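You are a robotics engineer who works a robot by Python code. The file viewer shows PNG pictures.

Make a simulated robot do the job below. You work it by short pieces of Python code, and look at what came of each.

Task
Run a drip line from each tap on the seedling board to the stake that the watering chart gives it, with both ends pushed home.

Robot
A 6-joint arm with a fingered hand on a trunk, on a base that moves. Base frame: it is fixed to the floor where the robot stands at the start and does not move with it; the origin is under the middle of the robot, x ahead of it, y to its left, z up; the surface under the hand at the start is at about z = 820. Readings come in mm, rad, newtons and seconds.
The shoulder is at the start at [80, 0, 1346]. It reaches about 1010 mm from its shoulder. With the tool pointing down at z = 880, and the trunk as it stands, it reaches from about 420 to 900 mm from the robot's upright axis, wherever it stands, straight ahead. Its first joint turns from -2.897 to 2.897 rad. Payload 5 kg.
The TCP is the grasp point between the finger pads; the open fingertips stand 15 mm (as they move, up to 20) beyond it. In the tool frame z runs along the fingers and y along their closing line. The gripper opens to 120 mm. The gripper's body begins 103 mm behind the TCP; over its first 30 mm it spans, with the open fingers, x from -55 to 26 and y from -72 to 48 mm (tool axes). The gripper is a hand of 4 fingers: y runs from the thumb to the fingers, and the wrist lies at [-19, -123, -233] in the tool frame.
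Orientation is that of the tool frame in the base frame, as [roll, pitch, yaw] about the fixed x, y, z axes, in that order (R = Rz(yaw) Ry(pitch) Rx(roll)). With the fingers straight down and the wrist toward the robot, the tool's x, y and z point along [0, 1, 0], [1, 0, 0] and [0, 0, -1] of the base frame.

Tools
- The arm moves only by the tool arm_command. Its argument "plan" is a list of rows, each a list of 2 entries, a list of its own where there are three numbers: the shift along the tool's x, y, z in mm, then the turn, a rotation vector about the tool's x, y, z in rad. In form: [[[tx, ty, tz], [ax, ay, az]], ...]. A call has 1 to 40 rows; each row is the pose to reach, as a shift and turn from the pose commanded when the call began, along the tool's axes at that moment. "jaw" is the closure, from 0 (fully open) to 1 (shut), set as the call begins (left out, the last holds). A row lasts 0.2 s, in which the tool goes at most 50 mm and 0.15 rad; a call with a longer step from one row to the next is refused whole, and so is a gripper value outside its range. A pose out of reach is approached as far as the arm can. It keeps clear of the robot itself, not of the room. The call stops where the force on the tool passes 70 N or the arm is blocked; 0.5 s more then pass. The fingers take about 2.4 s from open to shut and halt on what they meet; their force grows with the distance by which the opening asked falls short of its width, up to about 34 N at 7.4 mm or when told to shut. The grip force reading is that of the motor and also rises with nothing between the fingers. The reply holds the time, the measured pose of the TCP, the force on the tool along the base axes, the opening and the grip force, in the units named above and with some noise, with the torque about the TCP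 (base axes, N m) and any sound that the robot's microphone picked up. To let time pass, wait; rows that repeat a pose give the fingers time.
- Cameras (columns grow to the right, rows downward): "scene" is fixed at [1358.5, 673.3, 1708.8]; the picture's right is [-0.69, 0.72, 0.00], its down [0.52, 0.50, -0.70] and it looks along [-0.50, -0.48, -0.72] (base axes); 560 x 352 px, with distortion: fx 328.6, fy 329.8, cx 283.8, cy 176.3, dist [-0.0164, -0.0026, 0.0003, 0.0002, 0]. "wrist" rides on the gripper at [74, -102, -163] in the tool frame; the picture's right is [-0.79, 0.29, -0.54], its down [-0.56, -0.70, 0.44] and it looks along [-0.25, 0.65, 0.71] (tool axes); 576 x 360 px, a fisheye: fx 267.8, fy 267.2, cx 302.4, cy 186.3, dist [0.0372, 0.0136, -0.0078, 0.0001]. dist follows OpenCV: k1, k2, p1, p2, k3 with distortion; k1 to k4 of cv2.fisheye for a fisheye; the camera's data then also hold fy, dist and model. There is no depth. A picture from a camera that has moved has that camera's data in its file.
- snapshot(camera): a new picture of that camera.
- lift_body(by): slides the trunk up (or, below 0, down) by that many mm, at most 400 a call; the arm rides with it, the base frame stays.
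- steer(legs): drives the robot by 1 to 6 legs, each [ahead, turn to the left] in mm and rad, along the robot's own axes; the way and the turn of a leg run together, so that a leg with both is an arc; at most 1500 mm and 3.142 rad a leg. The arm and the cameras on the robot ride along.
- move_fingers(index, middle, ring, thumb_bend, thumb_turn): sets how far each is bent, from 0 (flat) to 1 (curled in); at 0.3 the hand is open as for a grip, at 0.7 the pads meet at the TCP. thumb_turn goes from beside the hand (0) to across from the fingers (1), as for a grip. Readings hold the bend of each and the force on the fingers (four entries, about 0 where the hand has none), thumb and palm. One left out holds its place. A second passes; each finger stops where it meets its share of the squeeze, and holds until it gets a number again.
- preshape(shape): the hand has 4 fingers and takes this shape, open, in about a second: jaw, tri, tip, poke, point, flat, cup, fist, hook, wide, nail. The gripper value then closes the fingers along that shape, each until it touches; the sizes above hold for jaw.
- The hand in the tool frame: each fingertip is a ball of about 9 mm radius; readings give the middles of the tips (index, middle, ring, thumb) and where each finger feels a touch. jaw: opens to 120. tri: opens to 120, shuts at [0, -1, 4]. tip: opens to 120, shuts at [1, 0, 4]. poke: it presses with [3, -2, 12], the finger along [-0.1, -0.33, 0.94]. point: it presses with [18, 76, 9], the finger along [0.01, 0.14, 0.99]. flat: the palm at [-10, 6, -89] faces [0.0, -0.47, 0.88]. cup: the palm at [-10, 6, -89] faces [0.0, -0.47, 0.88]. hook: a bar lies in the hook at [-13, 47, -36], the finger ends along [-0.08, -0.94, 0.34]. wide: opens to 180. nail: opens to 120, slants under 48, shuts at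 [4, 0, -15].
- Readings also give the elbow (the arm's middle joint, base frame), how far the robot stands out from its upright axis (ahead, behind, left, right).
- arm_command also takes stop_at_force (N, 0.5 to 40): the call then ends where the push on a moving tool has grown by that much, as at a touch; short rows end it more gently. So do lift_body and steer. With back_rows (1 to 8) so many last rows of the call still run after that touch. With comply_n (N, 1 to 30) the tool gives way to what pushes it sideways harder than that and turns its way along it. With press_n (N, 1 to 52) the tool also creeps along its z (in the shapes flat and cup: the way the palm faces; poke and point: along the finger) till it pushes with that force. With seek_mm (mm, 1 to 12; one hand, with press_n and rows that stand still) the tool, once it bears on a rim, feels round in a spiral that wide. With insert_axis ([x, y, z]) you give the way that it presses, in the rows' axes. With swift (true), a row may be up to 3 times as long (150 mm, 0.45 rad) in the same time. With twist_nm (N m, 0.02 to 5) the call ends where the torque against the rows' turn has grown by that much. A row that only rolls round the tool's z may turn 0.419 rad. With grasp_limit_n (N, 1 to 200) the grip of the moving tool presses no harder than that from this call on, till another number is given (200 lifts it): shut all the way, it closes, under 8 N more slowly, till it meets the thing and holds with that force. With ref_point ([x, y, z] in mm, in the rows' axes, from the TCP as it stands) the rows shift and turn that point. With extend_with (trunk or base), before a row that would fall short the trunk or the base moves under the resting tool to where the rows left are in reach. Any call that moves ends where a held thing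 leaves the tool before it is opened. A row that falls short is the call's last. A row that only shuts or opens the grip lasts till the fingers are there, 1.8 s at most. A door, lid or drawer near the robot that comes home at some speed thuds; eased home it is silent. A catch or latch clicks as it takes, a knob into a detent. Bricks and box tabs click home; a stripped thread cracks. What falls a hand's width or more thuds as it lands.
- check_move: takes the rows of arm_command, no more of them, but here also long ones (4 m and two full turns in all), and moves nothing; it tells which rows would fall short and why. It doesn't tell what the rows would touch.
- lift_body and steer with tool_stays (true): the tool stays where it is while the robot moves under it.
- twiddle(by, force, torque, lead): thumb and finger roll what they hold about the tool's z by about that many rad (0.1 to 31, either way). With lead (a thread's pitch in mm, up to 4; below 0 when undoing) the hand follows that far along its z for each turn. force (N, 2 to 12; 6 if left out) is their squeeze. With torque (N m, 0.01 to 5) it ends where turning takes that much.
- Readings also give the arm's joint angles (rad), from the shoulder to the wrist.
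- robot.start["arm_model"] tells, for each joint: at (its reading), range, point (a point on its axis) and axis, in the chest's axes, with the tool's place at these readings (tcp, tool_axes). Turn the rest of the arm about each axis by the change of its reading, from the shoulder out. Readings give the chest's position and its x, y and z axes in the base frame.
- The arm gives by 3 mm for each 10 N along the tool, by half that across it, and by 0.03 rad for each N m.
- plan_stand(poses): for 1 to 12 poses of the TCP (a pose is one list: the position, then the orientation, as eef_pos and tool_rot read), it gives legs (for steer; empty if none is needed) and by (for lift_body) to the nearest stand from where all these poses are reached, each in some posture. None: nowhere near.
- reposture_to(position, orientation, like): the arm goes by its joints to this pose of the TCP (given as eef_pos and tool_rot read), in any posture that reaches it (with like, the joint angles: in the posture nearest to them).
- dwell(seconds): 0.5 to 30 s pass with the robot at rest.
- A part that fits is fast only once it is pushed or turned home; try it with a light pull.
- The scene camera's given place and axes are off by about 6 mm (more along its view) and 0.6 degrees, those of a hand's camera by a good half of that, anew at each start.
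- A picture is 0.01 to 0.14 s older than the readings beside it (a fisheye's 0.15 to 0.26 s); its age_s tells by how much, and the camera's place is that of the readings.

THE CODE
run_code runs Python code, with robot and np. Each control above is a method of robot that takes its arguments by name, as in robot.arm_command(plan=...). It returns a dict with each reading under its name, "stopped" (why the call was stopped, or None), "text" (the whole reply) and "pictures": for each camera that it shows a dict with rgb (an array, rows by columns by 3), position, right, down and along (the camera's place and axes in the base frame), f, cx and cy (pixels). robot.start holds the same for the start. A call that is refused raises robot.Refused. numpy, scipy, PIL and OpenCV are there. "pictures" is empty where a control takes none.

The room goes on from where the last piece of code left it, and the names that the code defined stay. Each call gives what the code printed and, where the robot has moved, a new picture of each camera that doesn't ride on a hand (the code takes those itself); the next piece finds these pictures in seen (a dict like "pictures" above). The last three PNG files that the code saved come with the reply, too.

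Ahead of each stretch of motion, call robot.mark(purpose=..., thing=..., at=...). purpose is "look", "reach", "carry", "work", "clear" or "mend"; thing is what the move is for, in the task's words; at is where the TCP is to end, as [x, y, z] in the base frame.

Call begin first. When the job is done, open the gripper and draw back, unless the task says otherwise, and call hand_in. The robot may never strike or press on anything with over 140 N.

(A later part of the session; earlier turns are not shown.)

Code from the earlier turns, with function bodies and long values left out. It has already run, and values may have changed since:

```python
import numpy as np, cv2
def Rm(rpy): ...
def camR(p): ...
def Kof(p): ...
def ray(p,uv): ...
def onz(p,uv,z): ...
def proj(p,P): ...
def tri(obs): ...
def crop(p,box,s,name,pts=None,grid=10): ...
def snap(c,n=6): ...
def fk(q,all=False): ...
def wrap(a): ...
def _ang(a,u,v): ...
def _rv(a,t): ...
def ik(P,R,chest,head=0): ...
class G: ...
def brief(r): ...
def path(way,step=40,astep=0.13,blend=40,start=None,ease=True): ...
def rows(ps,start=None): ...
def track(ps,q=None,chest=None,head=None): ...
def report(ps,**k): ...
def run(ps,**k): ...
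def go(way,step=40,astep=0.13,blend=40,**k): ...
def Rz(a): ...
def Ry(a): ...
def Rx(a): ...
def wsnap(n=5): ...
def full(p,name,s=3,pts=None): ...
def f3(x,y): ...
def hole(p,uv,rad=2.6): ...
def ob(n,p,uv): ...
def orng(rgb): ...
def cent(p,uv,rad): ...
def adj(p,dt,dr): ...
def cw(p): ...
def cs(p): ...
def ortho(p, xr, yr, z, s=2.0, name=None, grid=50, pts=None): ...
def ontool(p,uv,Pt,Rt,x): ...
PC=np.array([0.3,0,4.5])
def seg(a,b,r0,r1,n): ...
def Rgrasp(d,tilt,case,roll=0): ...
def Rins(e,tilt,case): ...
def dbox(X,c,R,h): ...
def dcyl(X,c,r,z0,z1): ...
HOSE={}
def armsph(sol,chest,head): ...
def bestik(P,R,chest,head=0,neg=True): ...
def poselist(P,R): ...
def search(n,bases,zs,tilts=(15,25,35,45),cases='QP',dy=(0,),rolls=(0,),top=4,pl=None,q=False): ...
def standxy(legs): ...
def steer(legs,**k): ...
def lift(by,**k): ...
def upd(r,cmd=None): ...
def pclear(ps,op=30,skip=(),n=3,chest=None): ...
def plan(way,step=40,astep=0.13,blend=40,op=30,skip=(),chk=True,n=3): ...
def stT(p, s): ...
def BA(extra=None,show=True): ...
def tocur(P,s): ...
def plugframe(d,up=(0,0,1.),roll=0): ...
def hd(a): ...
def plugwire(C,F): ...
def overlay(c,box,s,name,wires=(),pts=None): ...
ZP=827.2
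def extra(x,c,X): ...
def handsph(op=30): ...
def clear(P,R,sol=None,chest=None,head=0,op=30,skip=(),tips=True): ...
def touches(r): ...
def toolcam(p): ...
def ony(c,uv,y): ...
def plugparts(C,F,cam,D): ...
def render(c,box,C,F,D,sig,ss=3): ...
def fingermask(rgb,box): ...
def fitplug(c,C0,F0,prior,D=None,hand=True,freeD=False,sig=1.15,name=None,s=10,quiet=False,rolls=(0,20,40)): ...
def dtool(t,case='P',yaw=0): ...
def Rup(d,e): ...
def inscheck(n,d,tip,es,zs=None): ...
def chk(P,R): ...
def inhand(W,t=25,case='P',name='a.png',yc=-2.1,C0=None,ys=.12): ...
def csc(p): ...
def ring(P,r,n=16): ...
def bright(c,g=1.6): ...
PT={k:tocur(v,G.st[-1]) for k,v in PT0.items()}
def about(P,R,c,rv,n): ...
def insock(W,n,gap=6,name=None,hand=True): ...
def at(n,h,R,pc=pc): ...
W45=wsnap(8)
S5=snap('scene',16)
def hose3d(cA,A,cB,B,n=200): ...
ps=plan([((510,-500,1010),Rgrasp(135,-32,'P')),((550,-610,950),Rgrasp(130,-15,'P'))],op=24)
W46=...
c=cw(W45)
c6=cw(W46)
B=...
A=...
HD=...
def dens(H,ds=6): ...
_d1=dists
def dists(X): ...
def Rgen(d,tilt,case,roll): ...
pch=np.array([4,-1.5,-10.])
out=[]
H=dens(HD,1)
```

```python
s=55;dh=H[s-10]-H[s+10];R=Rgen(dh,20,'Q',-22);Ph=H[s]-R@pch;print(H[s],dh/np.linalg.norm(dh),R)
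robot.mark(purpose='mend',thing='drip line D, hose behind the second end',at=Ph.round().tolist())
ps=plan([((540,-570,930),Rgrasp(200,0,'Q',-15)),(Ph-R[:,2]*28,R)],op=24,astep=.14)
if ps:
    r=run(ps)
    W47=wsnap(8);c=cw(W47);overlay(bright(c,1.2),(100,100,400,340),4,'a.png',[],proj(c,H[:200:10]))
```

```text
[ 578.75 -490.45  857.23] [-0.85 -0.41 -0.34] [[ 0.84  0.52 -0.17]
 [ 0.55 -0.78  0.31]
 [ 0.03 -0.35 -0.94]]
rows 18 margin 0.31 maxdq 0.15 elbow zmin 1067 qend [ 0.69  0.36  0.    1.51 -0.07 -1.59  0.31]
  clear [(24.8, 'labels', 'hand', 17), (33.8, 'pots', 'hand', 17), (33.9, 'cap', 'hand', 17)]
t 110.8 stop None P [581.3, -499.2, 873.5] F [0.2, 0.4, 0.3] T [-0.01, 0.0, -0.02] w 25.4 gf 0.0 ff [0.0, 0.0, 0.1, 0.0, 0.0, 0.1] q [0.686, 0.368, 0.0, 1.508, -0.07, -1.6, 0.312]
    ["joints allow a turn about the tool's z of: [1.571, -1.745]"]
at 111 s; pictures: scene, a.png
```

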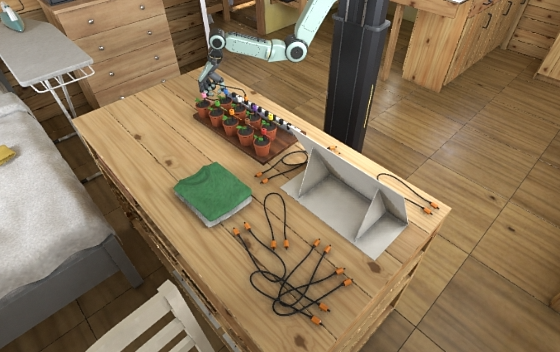

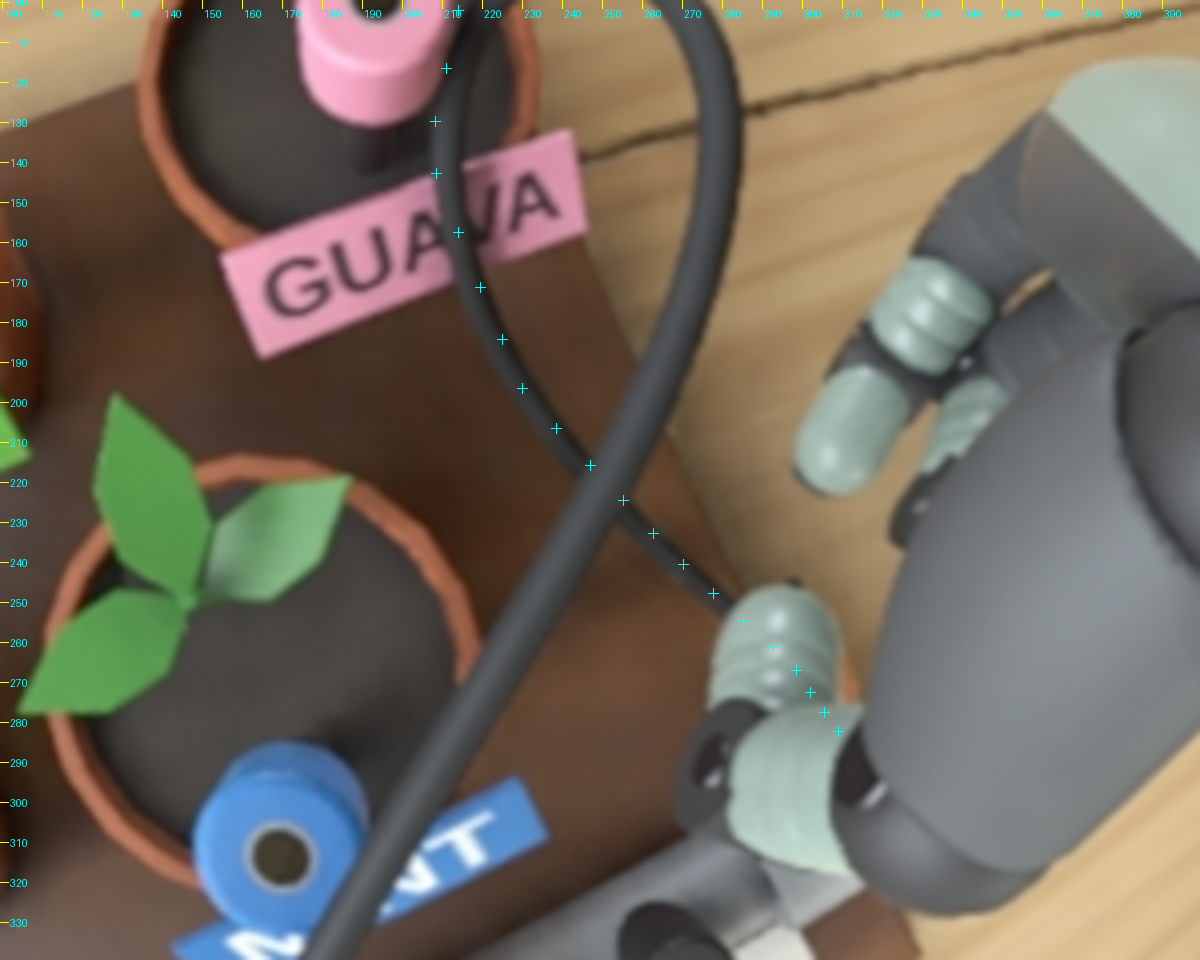

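```python
r=run(path([(Ph+R[:,2]*1.5,R)],step=12)+[(Ph+R[:,2]*1.5,R)],stop_at_force=3);print(G.P-G.cP)
r=run([(G.cP,R)]*4,jaw=1.0,grasp_limit_n=6);print(r['fingertips'])
W48=wsnap(8);crop(bright(W48,1.3),(240,190,340,280),7,'a.png')
r=run(path([(G.cP+[-3,-45,40],R)],step=20));print(r['fingertips'])
W49=wsnap(8);crop(bright(W49,1.3),(200,150,360,320),5,'b.png')
S5=snap('scene',8);crop(S5,(180,50,280,130),10,'c.png')
```

```text
t 112.5 stop None P [575.0, -489.6, 846.3] F [-0.8, 1.0, -0.1] T [-0.01, 0.0, -0.02] w 25.4 gf 0.0 ff [0.0, 0.0, 0.1, 0.1, 0.1, 0.1] q [0.681, 0.332, 0.0, 1.482, -0.07, -1.536, 0.325]
    ["joints allow a turn about the tool's z of: [1.571, -1.745]"]
[0.8  0.66 0.46]
t 114.8 stop None P [574.7, -489.7, 846.3] F [-0.6, -0.5, 0.3] T [0.02, 0.02, 0.03] w 0.1 gf 6.4 ff [0.1, 0.0, 0.0, 0.0, 0.0, 0.1] q [0.681, 0.332, 0.0, 1.482, -0.07, -1.536, 0.323]
    ['mean force: [-0.15, -0.03, -0.18]', "joints allow a turn about the tool's z of: [1.571, -1.745]"]
[[6.6, 5.5, -14.0], [-10.6, -4.1, -63.1], [-32.8, -7.8, -71.8], [3.5, -11.9, -15.5]]
t 116.3 stop None P [572.4, -534.0, 886.8] F [-0.2, 1.4, 0.3] T [-0.01, -0.04, 0.0] w 0.1 gf 5.7 ff [0.0, 0.0, 0.0, 0.0, 0.0, 0.1] q [0.75, 0.417, 0.0, 1.47, -0.049, -1.607, 0.253]
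    ["joints allow a turn about the tool's z of: [1.571, -1.571]"]
[[6.6, 5.5, -14.0], [-11.0, -2.8, -68.6], [-34.4, -3.7, -78.0], [3.5, -11.9, -15.5]]
at 116 s; pictures: scene, a.png, b.png, c.png
```

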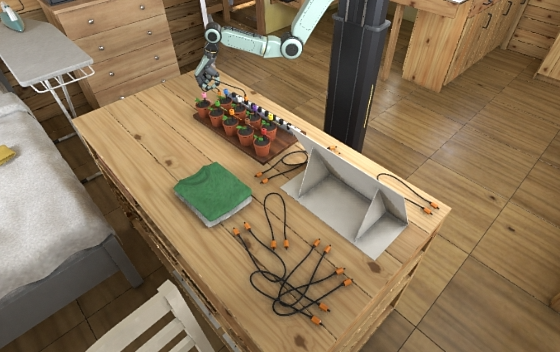

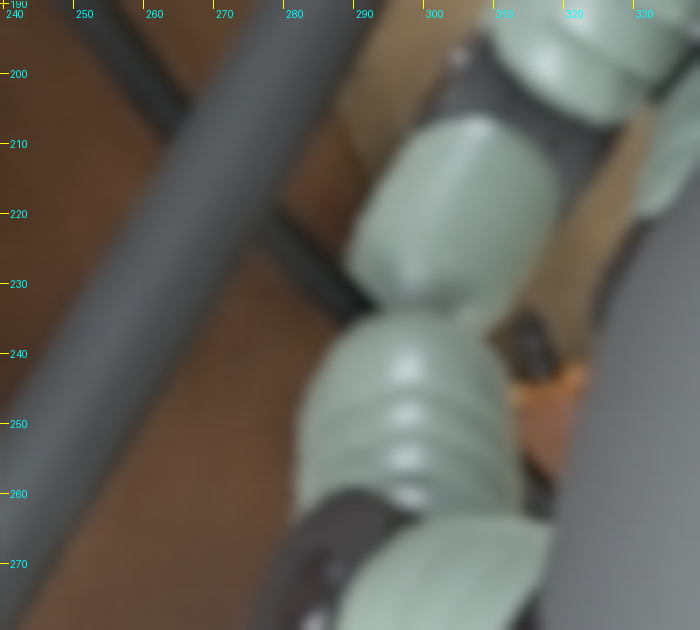

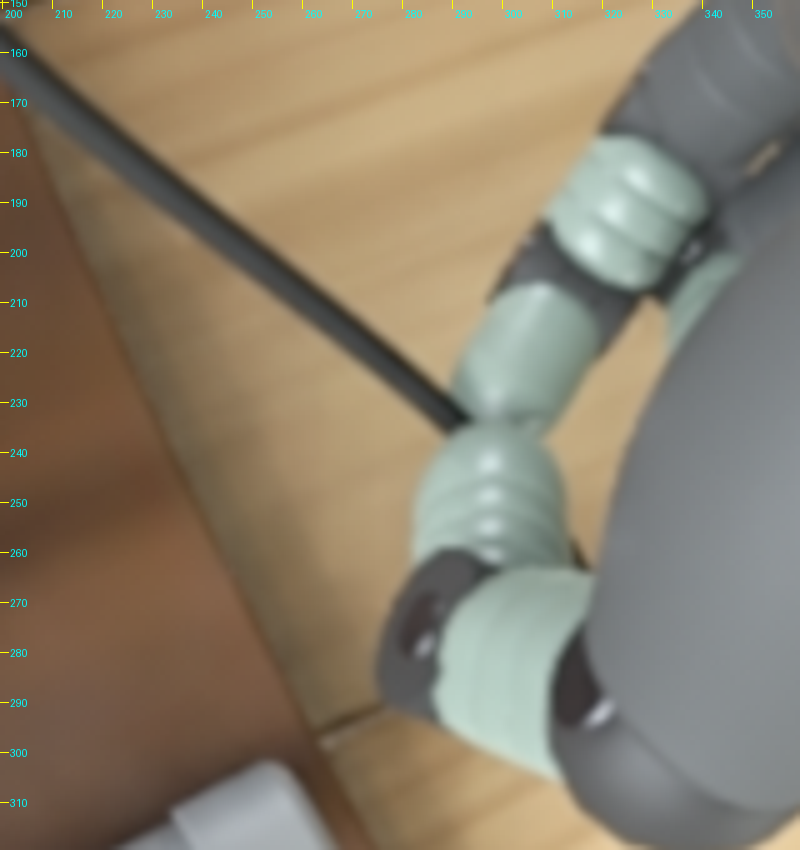

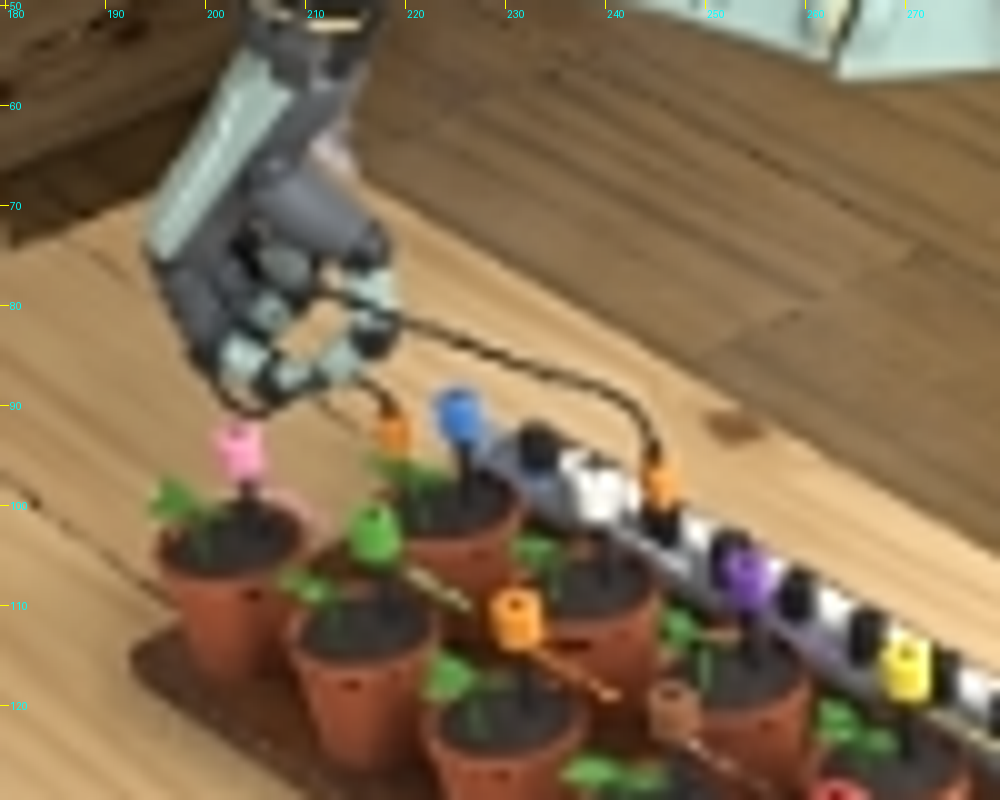

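```python
HOSE.clear()
R=Rgrasp(255,25,'Q');P=np.array([570,-660,905.])-R@pch
robot.mark(purpose='mend',thing='drip line D, second end onto clear table',at=P.round().tolist())
ps=plan([(P,R)],step=30,op=10)
if ps:
    r=run(ps)
    W50=wsnap(5);full(W50,'w.png',2)
    S5=snap('scene',8);crop(S5,(160,30,270,120),10,'c.png')
```

```text
rows 9 margin 0.43 maxdq 0.15 elbow zmin 1069 qend [ 0.88  0.36  0.    1.47  0.07 -1.07 -0.76]
  clear [(53.0, 'cap', 'hand', 0), (61.1, 'board', 'hand', 0), (71.7, 't9', 'hand', 0)]
t 118.7 stop None P [569.3, -668.5, 899.2] F [-0.5, -0.5, -0.1] T [0.02, -0.01, -0.01] w 0.1 gf 6.6 ff [0.0, 0.0, 0.0, 0.0, 0.0, 0.0] q [0.881, 0.365, 0.0, 1.464, 0.07, -1.072, -0.761]
    ["joints allow a turn about the tool's z of: [2.269, -1.571]"]
at 119 s; pictures: scene, w.png, c.png
```

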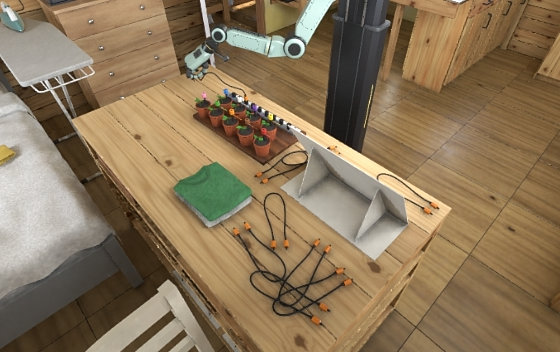

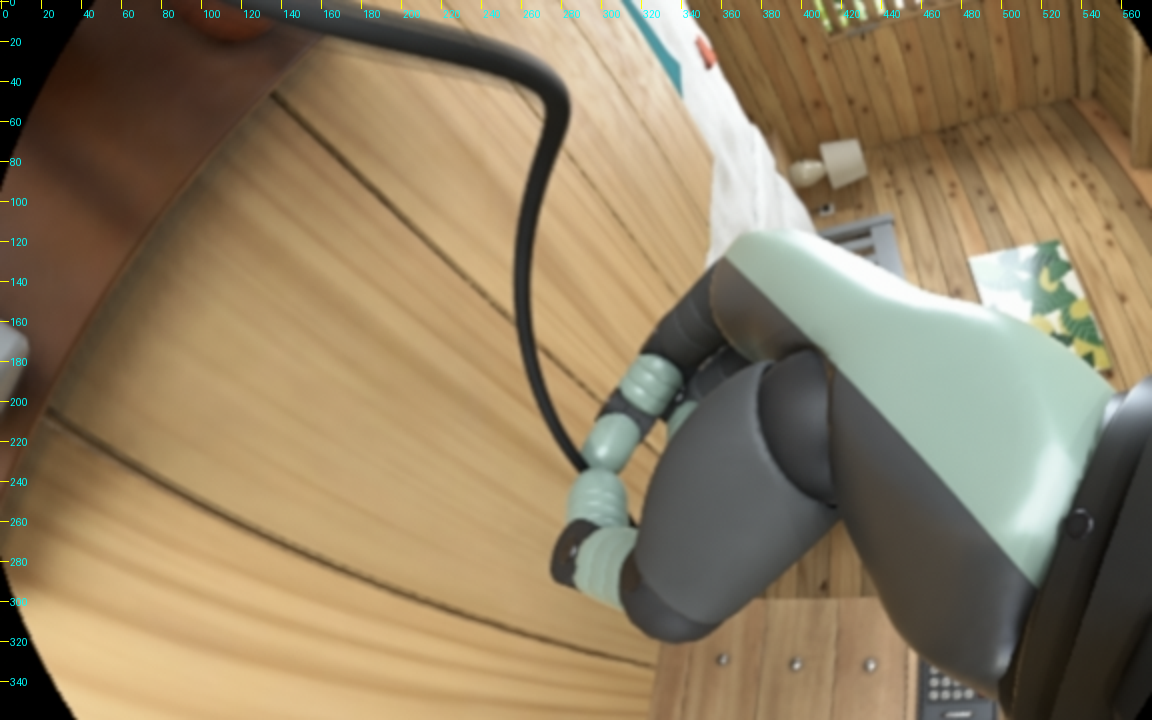

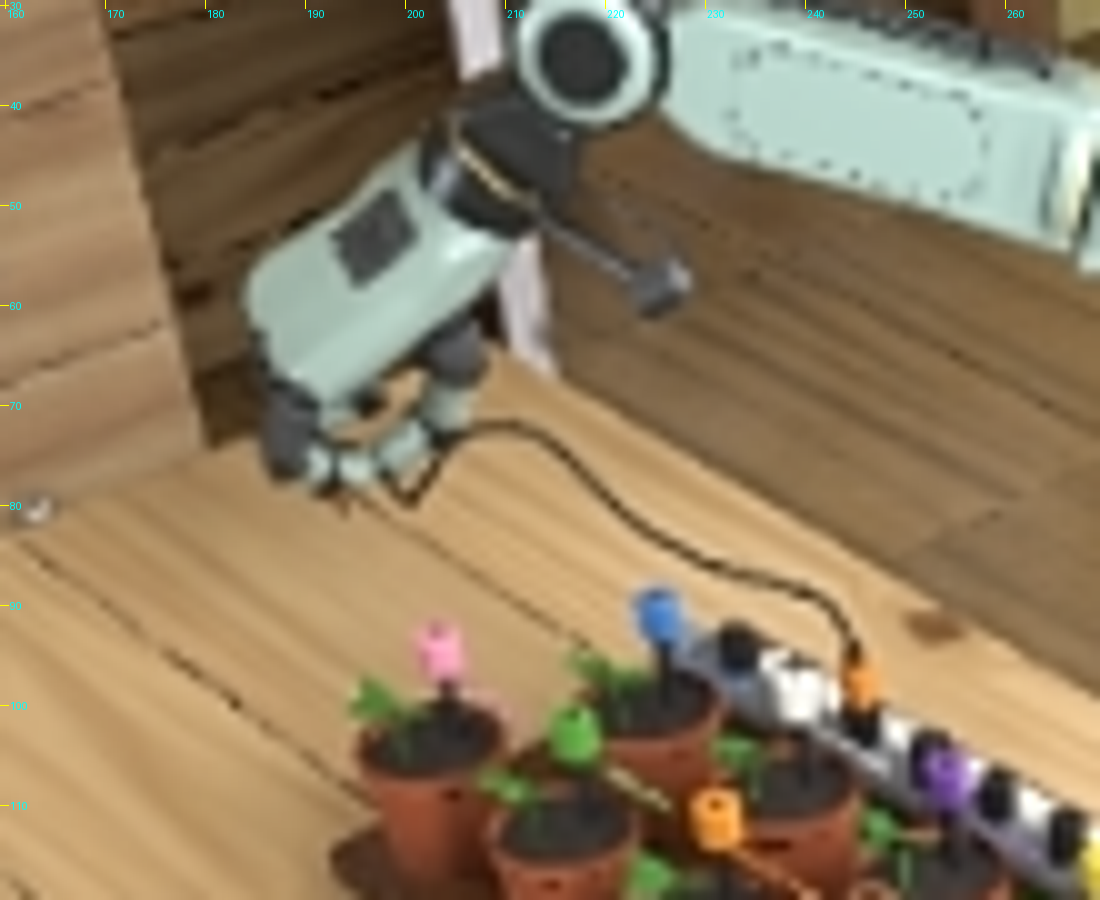

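```python
c=csc(S5)
for z in(830,850,870): print(onz(c,(193.8,80.7),z))
R2=Rgrasp(255,20,'Q');d2=hd(255)
p0=G.cP+G.cR@pch
way=[(p0+d2*12+[0,0,-28]-R2@pch,R2),(p0-d2*5+[0,0,-52]-R2@pch,R2),(p0-d2*18+[0,0,-70]-R2@pch,R2)]
ps=plan(way,step=14,blend=8,op=10)
if ps:
    r=run(ps,stop_at_force=None) if False else run(ps)
    S5=snap('scene',8);crop(S5,(160,30,270,120),8,'b.png')
    r=run([(G.cP,G.cR)]*2,jaw=1-27/120)
    R3=Rgrasp(255,38,'Q');ps=plan([(G.cP+[0,0,22],G.cR),(G.cP+d2*95+[-25,0,62],R3)],step=25,op=27)
    r=run(ps)
    W51=wsnap(5);full(W51,'w.png',2)
    S5=snap('scene',8);crop(S5,(160,30,270,120),10,'c.png')
```

```text
[ 541.78 -755.09  830.  ]
[ 560.32 -722.78  850.  ]
[ 578.87 -690.47  870.  ]
rows 7 margin 0.95 maxdq 0.06 elbow zmin 1067 qend [ 0.88  0.35  0.    1.29  0.15 -0.93 -0.77]
  clear [(26.2, 'table', 'hand', 6), (74.2, 't9', 'cam', 6), (76.6, 'cap', 'cam', 6)]
t 120.6 stop None P [576.0, -649.7, 827.3] F [0.0, 0.4, 0.4] T [-0.04, -0.01, 0.02] w 0.1 gf 6.3 ff [0.0, 0.1, 0.0, 0.1, 0.0, 0.2] q [0.885, 0.356, 0.0, 1.288, 0.154, -0.935, -0.775]
    ["joints allow a turn about the tool's z of: [1.92, -1.222]"]
t 121.8 stop None P [576.1, -649.8, 827.5] F [0.1, 0.3, 0.0] T [-0.02, -0.02, 0.01] w 27.6 gf 0.2 ff [0.0, 0.0, 0.1, 0.0, 0.1, 0.1] q [0.885, 0.356, 0.0, 1.288, 0.154, -0.935, -0.775]
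    ['mean force: [0.01, 0.06, 0.1]', "joints allow a turn about the tool's z of: [1.92, -1.222]"]
rows 7 margin 1.04 maxdq 0.04 elbow zmin 1067 qend [ 0.96  0.36  0.    1.38  0.   -0.84 -0.92]
  clear [(37.3, 'table', 'hand', 0), (84.1, 't9', 'cam', 0), (87.6, 'cap', 'cam', 0)]
t 123.6 stop None P [528.4, -743.1, 890.2] F [0.4, 0.9, -0.4] T [-0.03, -0.01, 0.01] w 27.6 gf 0.0 ff [0.1, 0.0, 0.0, 0.0, 0.1, 0.0] q [0.965, 0.367, 0.0, 1.368, 0.012, -0.846, -0.929]
    ["joints allow a turn about the tool's z of: [2.094, -1.571]"]
at 124 s; pictures: scene, b.png, w.png, c.png
```

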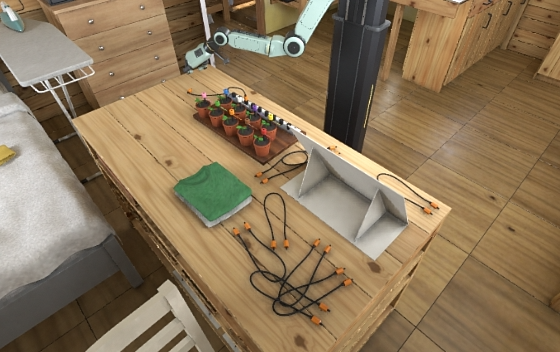

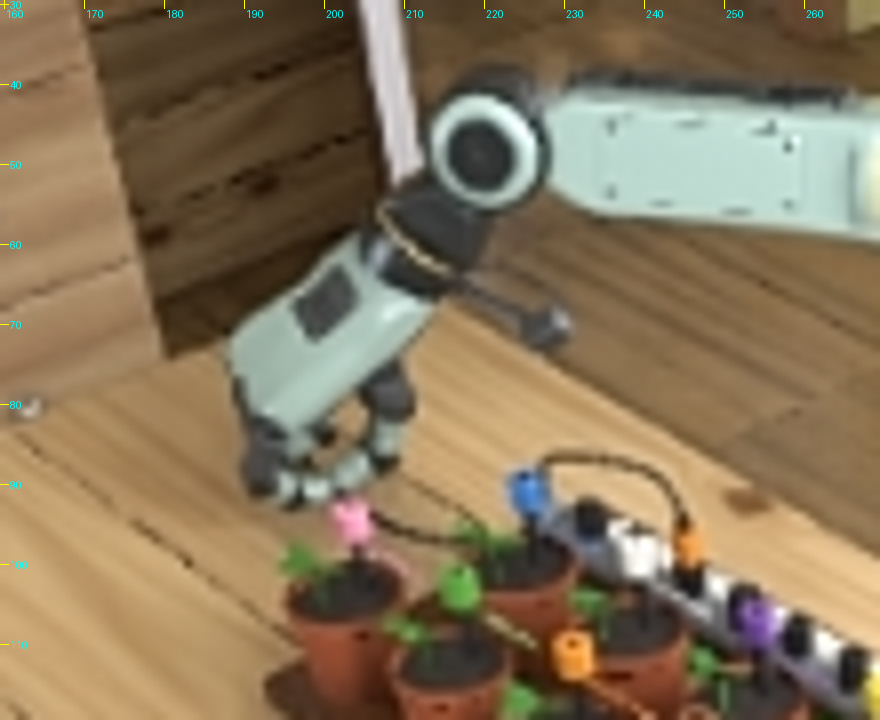

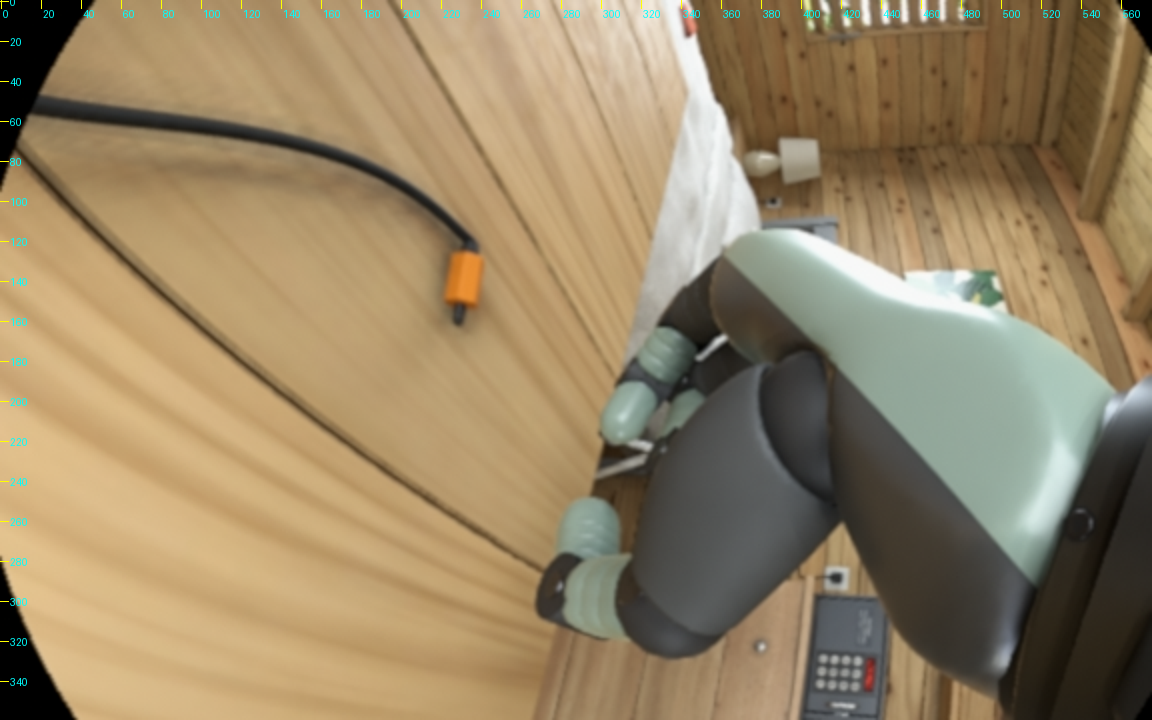

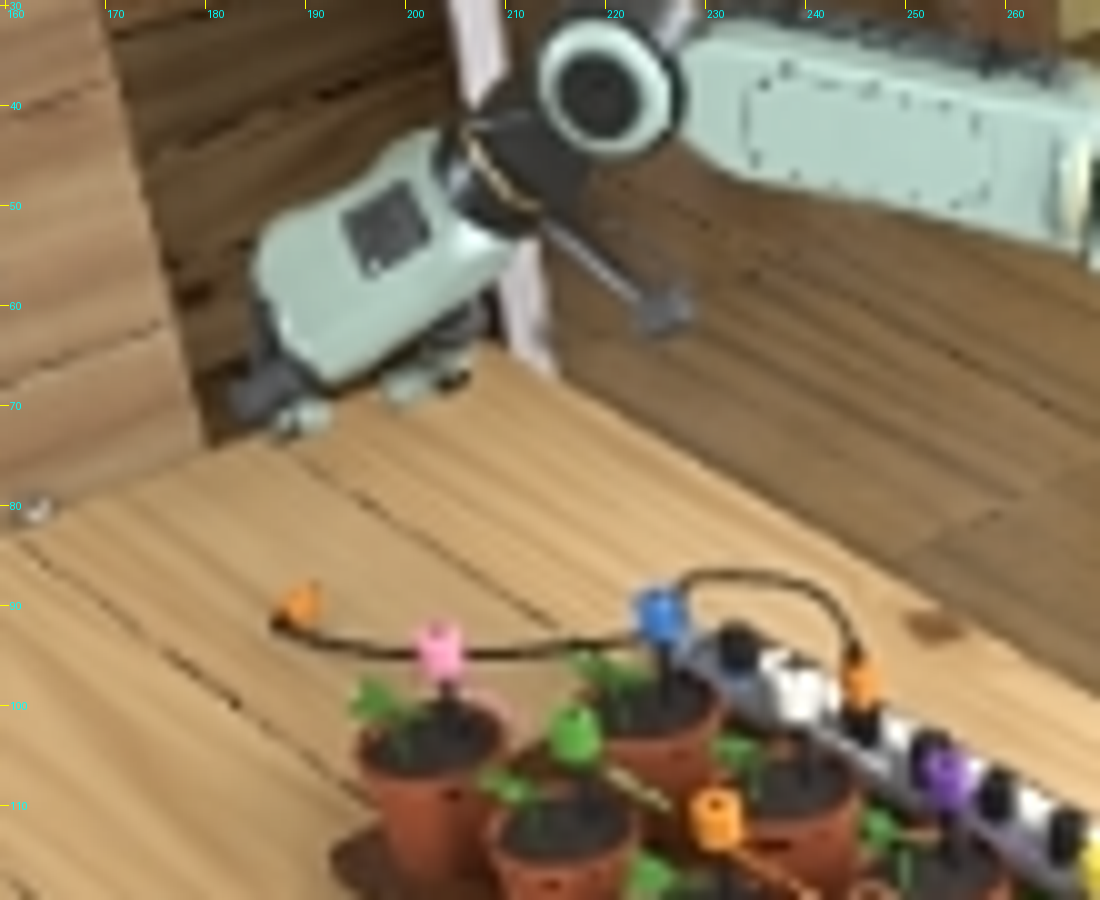

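```python
def ontable(W,uv_c,uv_tip,name='a.png',z=None):
    z=z or ZP;c=cw(W);C0=onz(c,uv_c,z);d0=onz(c,uv_tip,z)-C0
    C,F,cost=fitplug(c,C0,plugframe(d0),lambda C,F:np.array([(C[2]-z)/.1,F[2,0]/.03]),name=name,quiet=True,sig=1.25,rolls=(0,30),s=7,hand=False)
    a=np.degrees(np.arctan2(F[1,0],F[0,0]));print('cost %.3f'%cost,C,'heading %.1f'%a,'slope %.2f'%F[2,0]);return C,a
C,a=ontable(W51,(232,139.5),(229,162))
print(onz(csc(S5),(189.5,90),ZP))
def gsearch(C,a,cases='QP',tilts=(15,25,35,45),zs=(1436,1380,1320,1260,1200),dy=(0,)):
    for case in cases:
        for t in tilts:
          for dd in dy:
            R=Rgrasp(a+dd,t,case);P=C+[0,0,1]-R@PC;o=[]
            for z in zs:
                ch=np.r_[G.chest[:2],z];s=bestik(P,R,ch,G.head)
                if s is not None and s[1]>0.05 and s[0][3]>.3:
                    A=armsph(s,ch,G.head);o.append((z,round(float(s[1]),2),int(min((v-A[:,3]).min() for v in dists(A[:,:3]).values()))))
            if o: print(case,t,dd,clear(P,R,op=27)[0],o)
gsearch(C,a)
```

```text
cost 0.033 [ 603.19 -705.21  827.22] heading -159.0 slope -0.04
[ 609.87 -698.82  827.2 ]
Q 15 0 (17.8, 'table', 'hand') [(1436, 0.66, 137), (1380, 0.88, 125), (1320, 0.72, 110), (1260, 0.59, 94), (1200, 0.46, 53)]
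Q 25 0 (16.8, 'table', 'hand') [(1436, 0.32, 108), (1380, 0.74, 108), (1320, 0.7, 89), (1260, 0.57, 75), (1200, 0.46, 59)]
Q 35 0 (15.1, 'table', 'hand') [(1380, 0.44, 81), (1320, 0.69, 73), (1260, 0.57, 55), (1200, 0.46, 40)]
Q 45 0 (12.9, 'table', 'hand') [(1320, 0.47, 50), (1260, 0.57, 39), (1200, 0.47, 18)]
at 124 s; pictures: a.png
```

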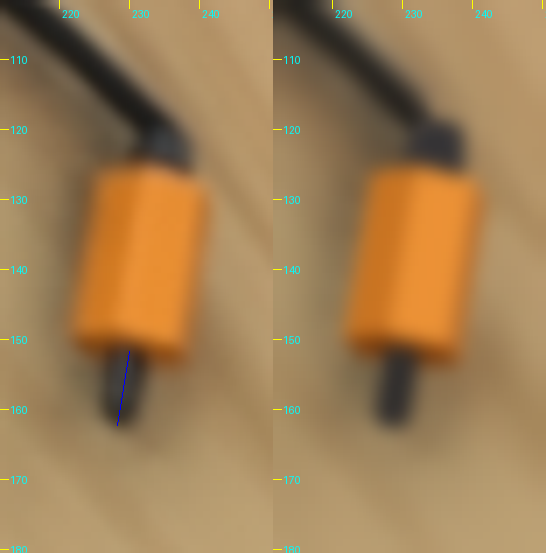

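```python
def ssearch(n,case,tilts=(45,30,15),es=range(-90,121,30),zs=(1436,1380,1320),h=17,minc=0):
    for t in tilts:
        for e in es:
            R=Rins(e,t,case);P=PT[n]+[0,0,h]-R@PC;o=[]
            cl=clear(P,R,op=16,skip=(n,),tips=False)[0]
            if cl[0]<minc: continue
            for z in zs:
                ch=np.r_[G.chest[:2],z];s=bestik(P,R,ch,G.head)
                if s is not None and s[1]>0.05 and s[0][3]>.3:
                    A=armsph(s,ch,G.head);o.append((z,round(float(s[1]),2),int(min((v-A[:,3]).min() for v in dists(A[:,:3]).values())),round(float(s[0][1]),2)))
            if o: print(n,case,t,e,cl,o)
ssearch('orange','Q',tilts=(65,45,30,15))
```

```text
orange Q 65 -30 (30.9, 'pots', 'hand') [(1436, 0.09, 147, 0.36)]
orange Q 65 0 (28.6, 'white', 'hand') [(1436, 0.41, 164, 0.17), (1380, 0.29, 154, 0.23), (1320, 0.16, 108, 0.31)]
orange Q 65 30 (31.0, 'pots', 'hand') [(1436, 0.6, 179, 0.07), (1380, 0.5, 173, 0.13), (1320, 0.35, 123, 0.22)]
orange Q 65 60 (26.7, 'green', 'hand') [(1436, 0.66, 180, 0.12), (1380, 0.55, 174, 0.17), (1320, 0.38, 120, 0.26)]
orange Q 65 90 (30.8, 'pots', 'hand') [(1436, 0.51, 170, 0.27), (1380, 0.39, 158, 0.32), (1320, 0.26, 111, 0.4)]
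orange Q 65 120 (30.8, 'pots', 'hand') [(1436, 0.27, 155, 0.49), (1380, 0.17, 140, 0.52), (1320, 0.07, 121, 0.58)]
orange Q 45 -30 (23.5, 'white', 'hand') [(1436, 0.31, 119, 0.22), (1380, 0.23, 113, 0.26), (1320, 0.14, 99, 0.31)]
orange Q 45 0 (15.2, 'white', 'hand') [(1436, 0.67, 138, 0.0), (1380, 0.55, 138, 0.04), (1320, 0.44, 134, 0.11)]
orange Q 45 30 (22.1, 'green', 'hand') [(1436, 0.6, 158, -0.07), (1380, 0.47, 158, -0.03), (1320, 0.36, 147, 0.05)]
orange Q 45 60 (13.5, 'green', 'hand') [(1436, 0.75, 150, 0.07), (1380, 0.63, 150, 0.11), (1320, 0.52, 133, 0.17)]
orange Q 45 90 (27.1, 'green', 'hand') [(1436, 0.5, 123, 0.32), (1380, 0.41, 118, 0.35), (1320, 0.32, 112, 0.4)]
orange Q 45 120 (26.3, 'pots', 'hand') [(1436, 0.22, 119, 0.63), (1380, 0.13, 109, 0.63), (1320, 0.05, 89, 0.66)]
orange Q 30 -30 (9.2, 'purple', 'hand') [(1436, 0.36, 85, 0.16), (1380, 0.4, 85, 0.17), (1320, 0.33, 81, 0.21)]
orange Q 30 0 (1.9, 'white', 'hand') [(1436, 0.72, 116, -0.09), (1380, 0.58, 116, -0.07), (1320, 0.45, 116, -0.02)]
orange Q 30 30 (10.7, 'white', 'hand') [(1436, 0.68, 145, -0.14), (1380, 0.53, 145, -0.12), (1320, 0.4, 145, -0.07)]
orange Q 30 60 (0.6, 'green', 'hand') [(1436, 0.88, 118, 0.05), (1380, 0.74, 118, 0.07), (1320, 0.61, 118, 0.12)]
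orange Q 30 90 (10.2, 'green', 'hand') [(1436, 0.5, 85, 0.36), (1380, 0.43, 84, 0.37), (1320, 0.37, 78, 0.4)]
orange Q 30 120 (13.5, 'pots', 'hand') [(1436, 0.24, 75, 0.83), (1380, 0.12, 75, 0.73)]
at 124 s; pictures: none, as the robot has not moved
```

```python
R=Rgrasp(a,45,'Q');Pg=C+[0,0,0]-R@np.array([3.5,-0.5,-12.5])
robot.mark(purpose='reach',thing='drip line D, second end',at=Pg.round().tolist())
r=lift(-120,tool_stays=True)
ps=plan([(Pg+[-10,-10,60],Rgrasp(a+10,42,'Q')),(Pg+[0,0,16],R)],step=30,blend=20,op=27)
if ps:
    r=run(ps+ps[-1:]);print(G.P-G.cP)
    W52=wsnap(5);c=cw(W52);overlay(bright(c,1.2),(240,170,360,300),7,'a.png',[plugwire(C,plugframe(hd(a)))])
```

```text
t 126.8 stop None P [528.5, -742.7, 890.4] F [-0.5, 0.8, -1.3] T [0.01, -0.02, 0.0] w 27.6 gf 0.1 ff [0.1, 0.0, 0.1, 0.1, 0.0, 0.0] q [0.965, 0.429, 0.0, 1.63, 0.009, -1.171, -0.923]
[55.3, -164.3, 1315.2]
rows 9 margin 0.59 maxdq 0.25 elbow zmin 963 qend [ 0.61  0.87  0.    0.63 -0.97 -1.35  0.49]
  clear [(27.6, 'table', 'hand', 8), (37.1, 'pots', 'cam', 7), (48.4, 'labels', 'cam', 6)]
t 129.3 stop None P [593.4, -710.7, 836.0] F [-0.1, 1.4, 0.4] T [0.0, -0.03, -0.04] w 27.6 gf 0.0 ff [0.0, 0.0, 0.1, 0.0, 0.0, 0.1] q [0.614, 0.869, 0.0, 0.613, -0.981, -1.349, 0.501]
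    ["joints allow a turn about the tool's z of: [0.175, -1.047]"]
[ 0.59 -0.96 -0.86]
at 129 s; pictures: scene, a.png
```

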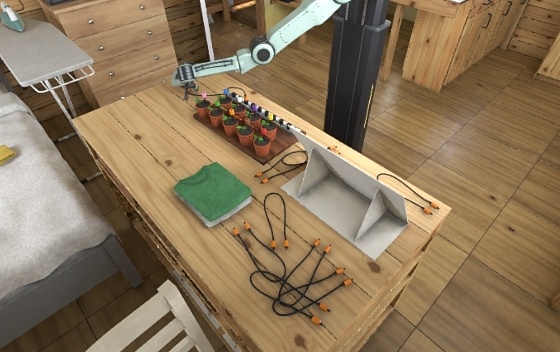

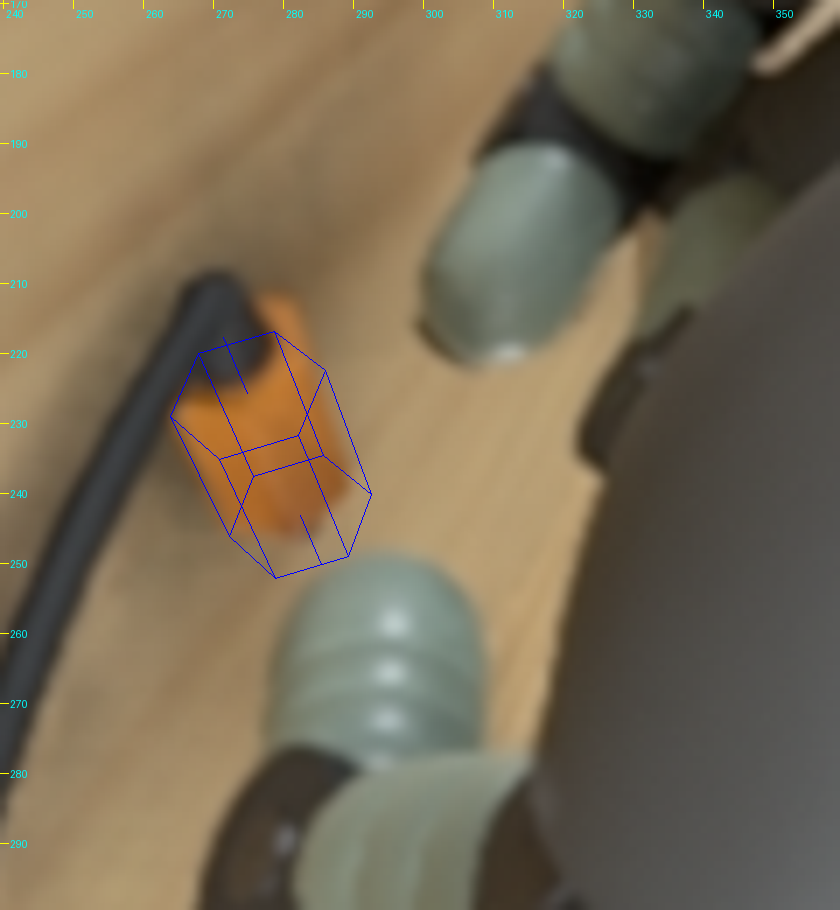

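```python
C2,a2=ontable(W52,(275.5,228.5),(283,243))
u1=proj(cw(W51),C);u2=proj(cw(W52),C2);print(tri([(cw(W51),u1),(cw(W52),u2)]),tri([(cw(W51),u1),(cw(W52),u2),(csc(S5),(189.5,90))]))
print(W51['P'],W51['cP'],cw(W51)['position'],cw(W52)['position'])
```

```text
cost 0.146 [ 611.65 -700.89  827.27] heading -158.6 slope 0.04
(array([ 606.35, -708.42,  823.39]), [array([-0.2 , -0.02]), array([ 0.23, -0.11])]) (array([ 606.03, -707.83,  822.99]), [array([-1.01, -0.1 ]), array([-0.54,  0.62]), array([-0.24, -0.2 ])])
[ 528.4 -743.1  890.2] [ 524.66 -741.7   888.97] [ 472.83 -570.41  977.5 ] [ 711.37 -562.48  902.3 ]
at 129 s; pictures: a.png
```

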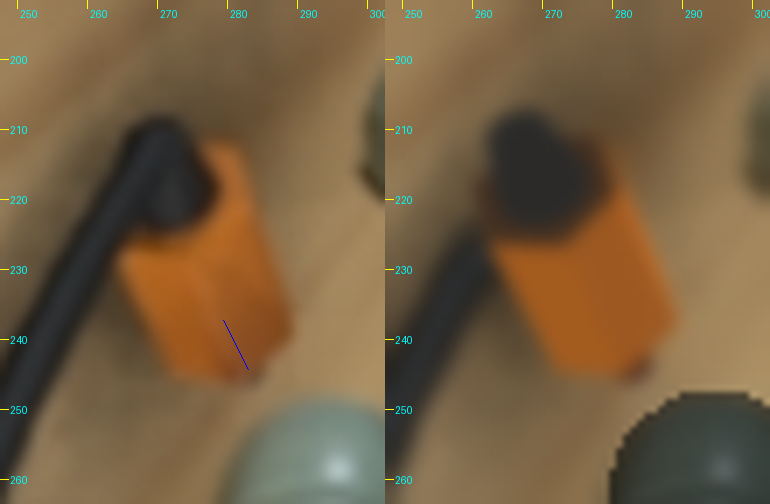

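```python
Cg=np.array([606.6,-707.6,ZP]);Pg=Cg-R@np.array([3.5,-0.5,-12.5])
ps=[(Pg+[0,0,z],R) for z in(12,8,4,1,-2,-5,-8,-11)]
r=run(ps,stop_at_force=2.5);print(touches(r),G.P-Pg)
W53=wsnap(5);c=cw(W53);overlay(bright(c,1.2),(250,190,350,280),8,'a.png',[plugwire(Cg,plugframe(hd(a)))])
```

```text
t 131.0 stop stopped in row 6: the force on the tool changed by as much as was asked; the commanded pose now lies on the row's line, as far along as the tool got P [597.0, -711.8, 821.7] F [0.7, -0.1, 0.9] T [0.03, -0.02, 0.01] w 26.7 gf 0.1 ff [0.3, 0.0, 0.0, 0.0, 0.2, 0.0] q [0.614, 0.918, 0.0, 0.471, -0.998, -1.299, 0.581]
    ['touch: [[8.5, 17.0, -4.9], -, -, -]', "joints allow a turn about the tool's z of: [0.0, -1.047]", "stopped in row 6: the force on the tool changed by as much as was asked; the commanded pose now lies on the row's line, as far along as the tool got"]
[array([ 611.89, -724.35,  819.23]), None, None, None] [0.78 0.32 0.86]
at 131 s; pictures: scene, a.png
```

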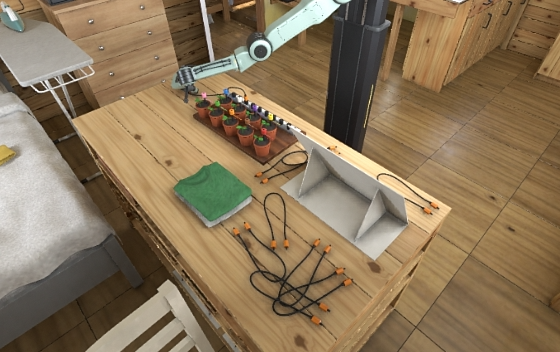

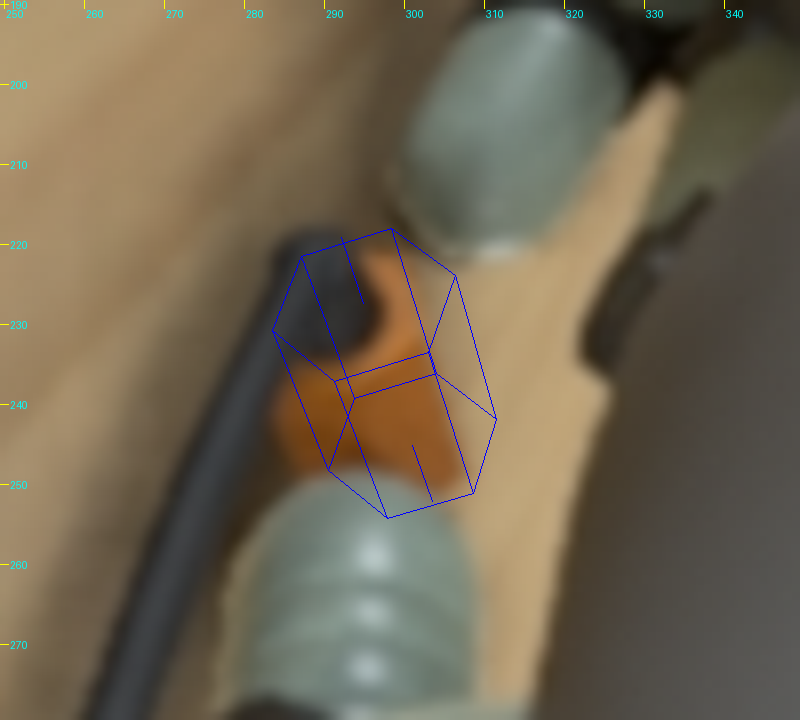

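```python
def dnv(R=None): return ((G.cR if R is None else R).T@[0,0,-1.]).round(4).tolist()
r=run([(G.cP,G.cR)]*2,press_n=3,insert_axis=dnv())
r=run([(G.cP,G.cR)]*4,press_n=3,insert_axis=dnv(),jaw=1.0,grasp_limit_n=8);print(r['fingertips'])
W54=wsnap();crop(bright(W54,1.3),(260,195,340,275),8,'a.png')
P=G.cP.copy();R=G.cR
robot.mark(purpose='carry',thing='drip line D, second end to the mango stake',at=(P+[0,0,50]).round().tolist())
r=run([(P+[0,0,z],R) for z in(3,8,16,26,38,50)]);print(r['fingertips'])
W55=wsnap();crop(bright(W55,1.3),(260,195,340,275),8,'b.png')
```

```text
t 131.6 stop None P [597.2, -711.8, 821.5] F [-1.2, 0.7, 2.8] T [-0.02, 0.02, 0.01] w 27.3 gf 0.0 ff [1.2, 0.0, 0.0, 0.0, 1.2, 0.1] q [0.614, 0.923, 0.0, 0.461, -1.002, -1.295, 0.586]
    ['mean force: [-0.06, 0.83, 1.52]', 'touch: [[7.9, 18.0, -5.3], -, -, [10.2, -16.7, -6.6]]', "joints allow a turn about the tool's z of: [0.0, -1.047]"]
t 132.9 stop None P [597.5, -712.8, 823.7] F [-0.7, -1.5, 3.8] T [0.04, -0.06, -0.04] w 11.1 gf 7.4 ff [4.4, 0.0, 0.0, 0.0, 1.0, 0.0] q [0.614, 0.923, 0.0, 0.463, -1.002, -1.295, 0.586]
    ['mean force: [0.51, -1.33, 3.4]', 'touch: [[10.0, 7.8, -7.2], -, -, [6.8, -10.2, -13.5]]', "joints allow a turn about the tool's z of: [0.0, -1.047]"]
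[[5.1, 13.9, -14.3], [-10.6, -4.0, -56.6], [-32.7, -9.6, -65.4], [3.1, -18.3, -16.4]]
t 134.6 stop None P [596.2, -711.6, 870.2] F [-1.0, 0.0, -0.7] T [0.02, 0.03, -0.02] w 7.7 gf 3.5 ff [2.1, 0.1, 0.0, 0.0, 2.0, 0.1] q [0.613, 0.86, 0.0, 0.733, -0.962, -1.412, 0.407]
    ['touch: [[7.0, 4.2, -10.8], -, -, [5.7, -8.6, -12.0]]', "joints allow a turn about the tool's z of: [0.175, -1.222]"]
[[4.7, 12.2, -15.6], [-11.0, -3.8, -64.8], [-33.0, -7.4, -74.0], [2.9, -16.0, -15.2]]
at 135 s; pictures: scene, a.png, b.png
```

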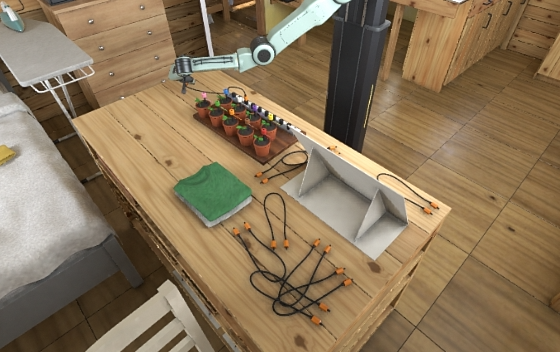

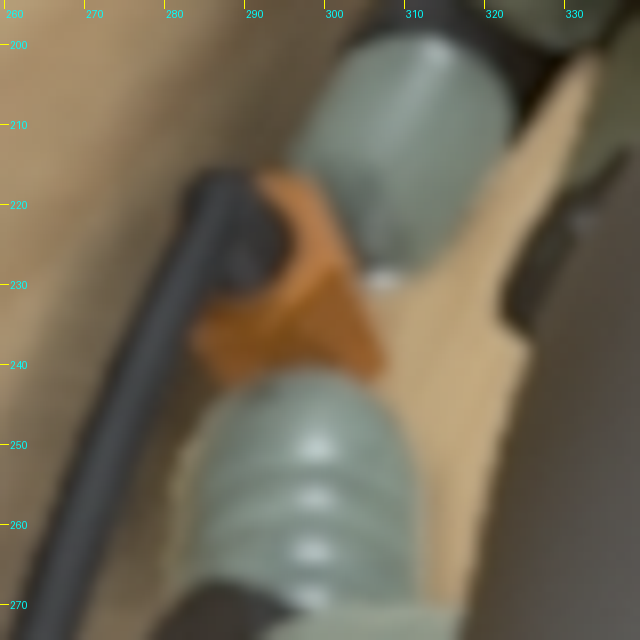

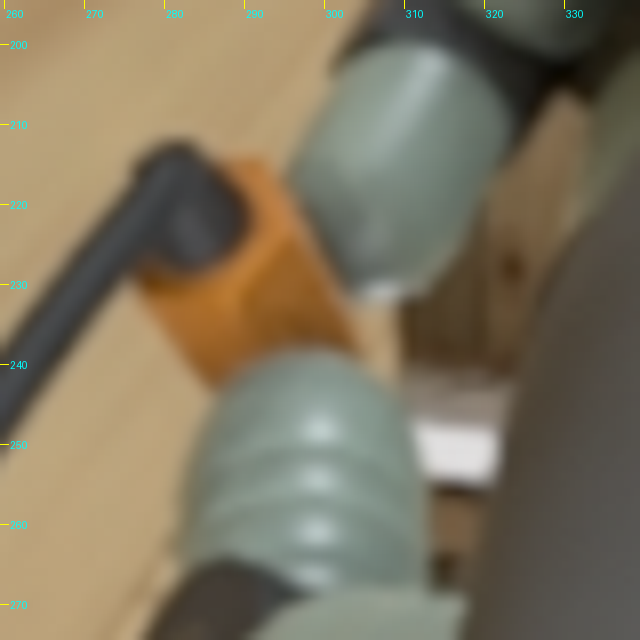

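```python
r=run([(G.cP,G.cR)]*4,jaw=1.0,grasp_limit_n=18);print(r['fingertips'])
W56=wsnap()
for W,nm in((W54,'a.png'),(W55,None),(W56,'b.png')): h=inhand(W,40,'Q',name=nm,C0=np.array([7,-2,-12.]))
```

```text
t 135.5 stop None P [596.1, -711.8, 870.4] F [0.3, 0.2, 0.7] T [0.02, 0.0, -0.01] w 5.6 gf 8.3 ff [6.9, 0.1, 0.1, 0.0, 7.0, 0.0] q [0.613, 0.86, 0.0, 0.731, -0.963, -1.412, 0.408]
    ['mean force: [0.15, 0.33, -0.04]', 'touch: [[5.4, 4.9, -11.2], -, -, [4.9, -8.7, -9.2]]', "joints allow a turn about the tool's z of: [0.175, -1.222]"]
[[4.6, 10.9, -14.6], [-10.6, -1.8, -68.4], [-32.3, -4.7, -76.2], [3.0, -15.3, -17.1]]
cost 0.168 C [ 11.88  -2.04 -14.  ] tilt 40.8 yaw 13.0 tip [-3.23  2.56 -0.94] roll 41
cost 0.199 C [  3.38  -2.11 -10.21] tilt 40.7 yaw -23.6 tip [-10.86 -10.31   2.04] roll 56
cost 0.207 C [  4.13  -2.11 -10.41] tilt 38.9 yaw -23.0 tip [-10.57 -10.11   1.43] roll 59
at 136 s; pictures: scene, a.png, b.png
```

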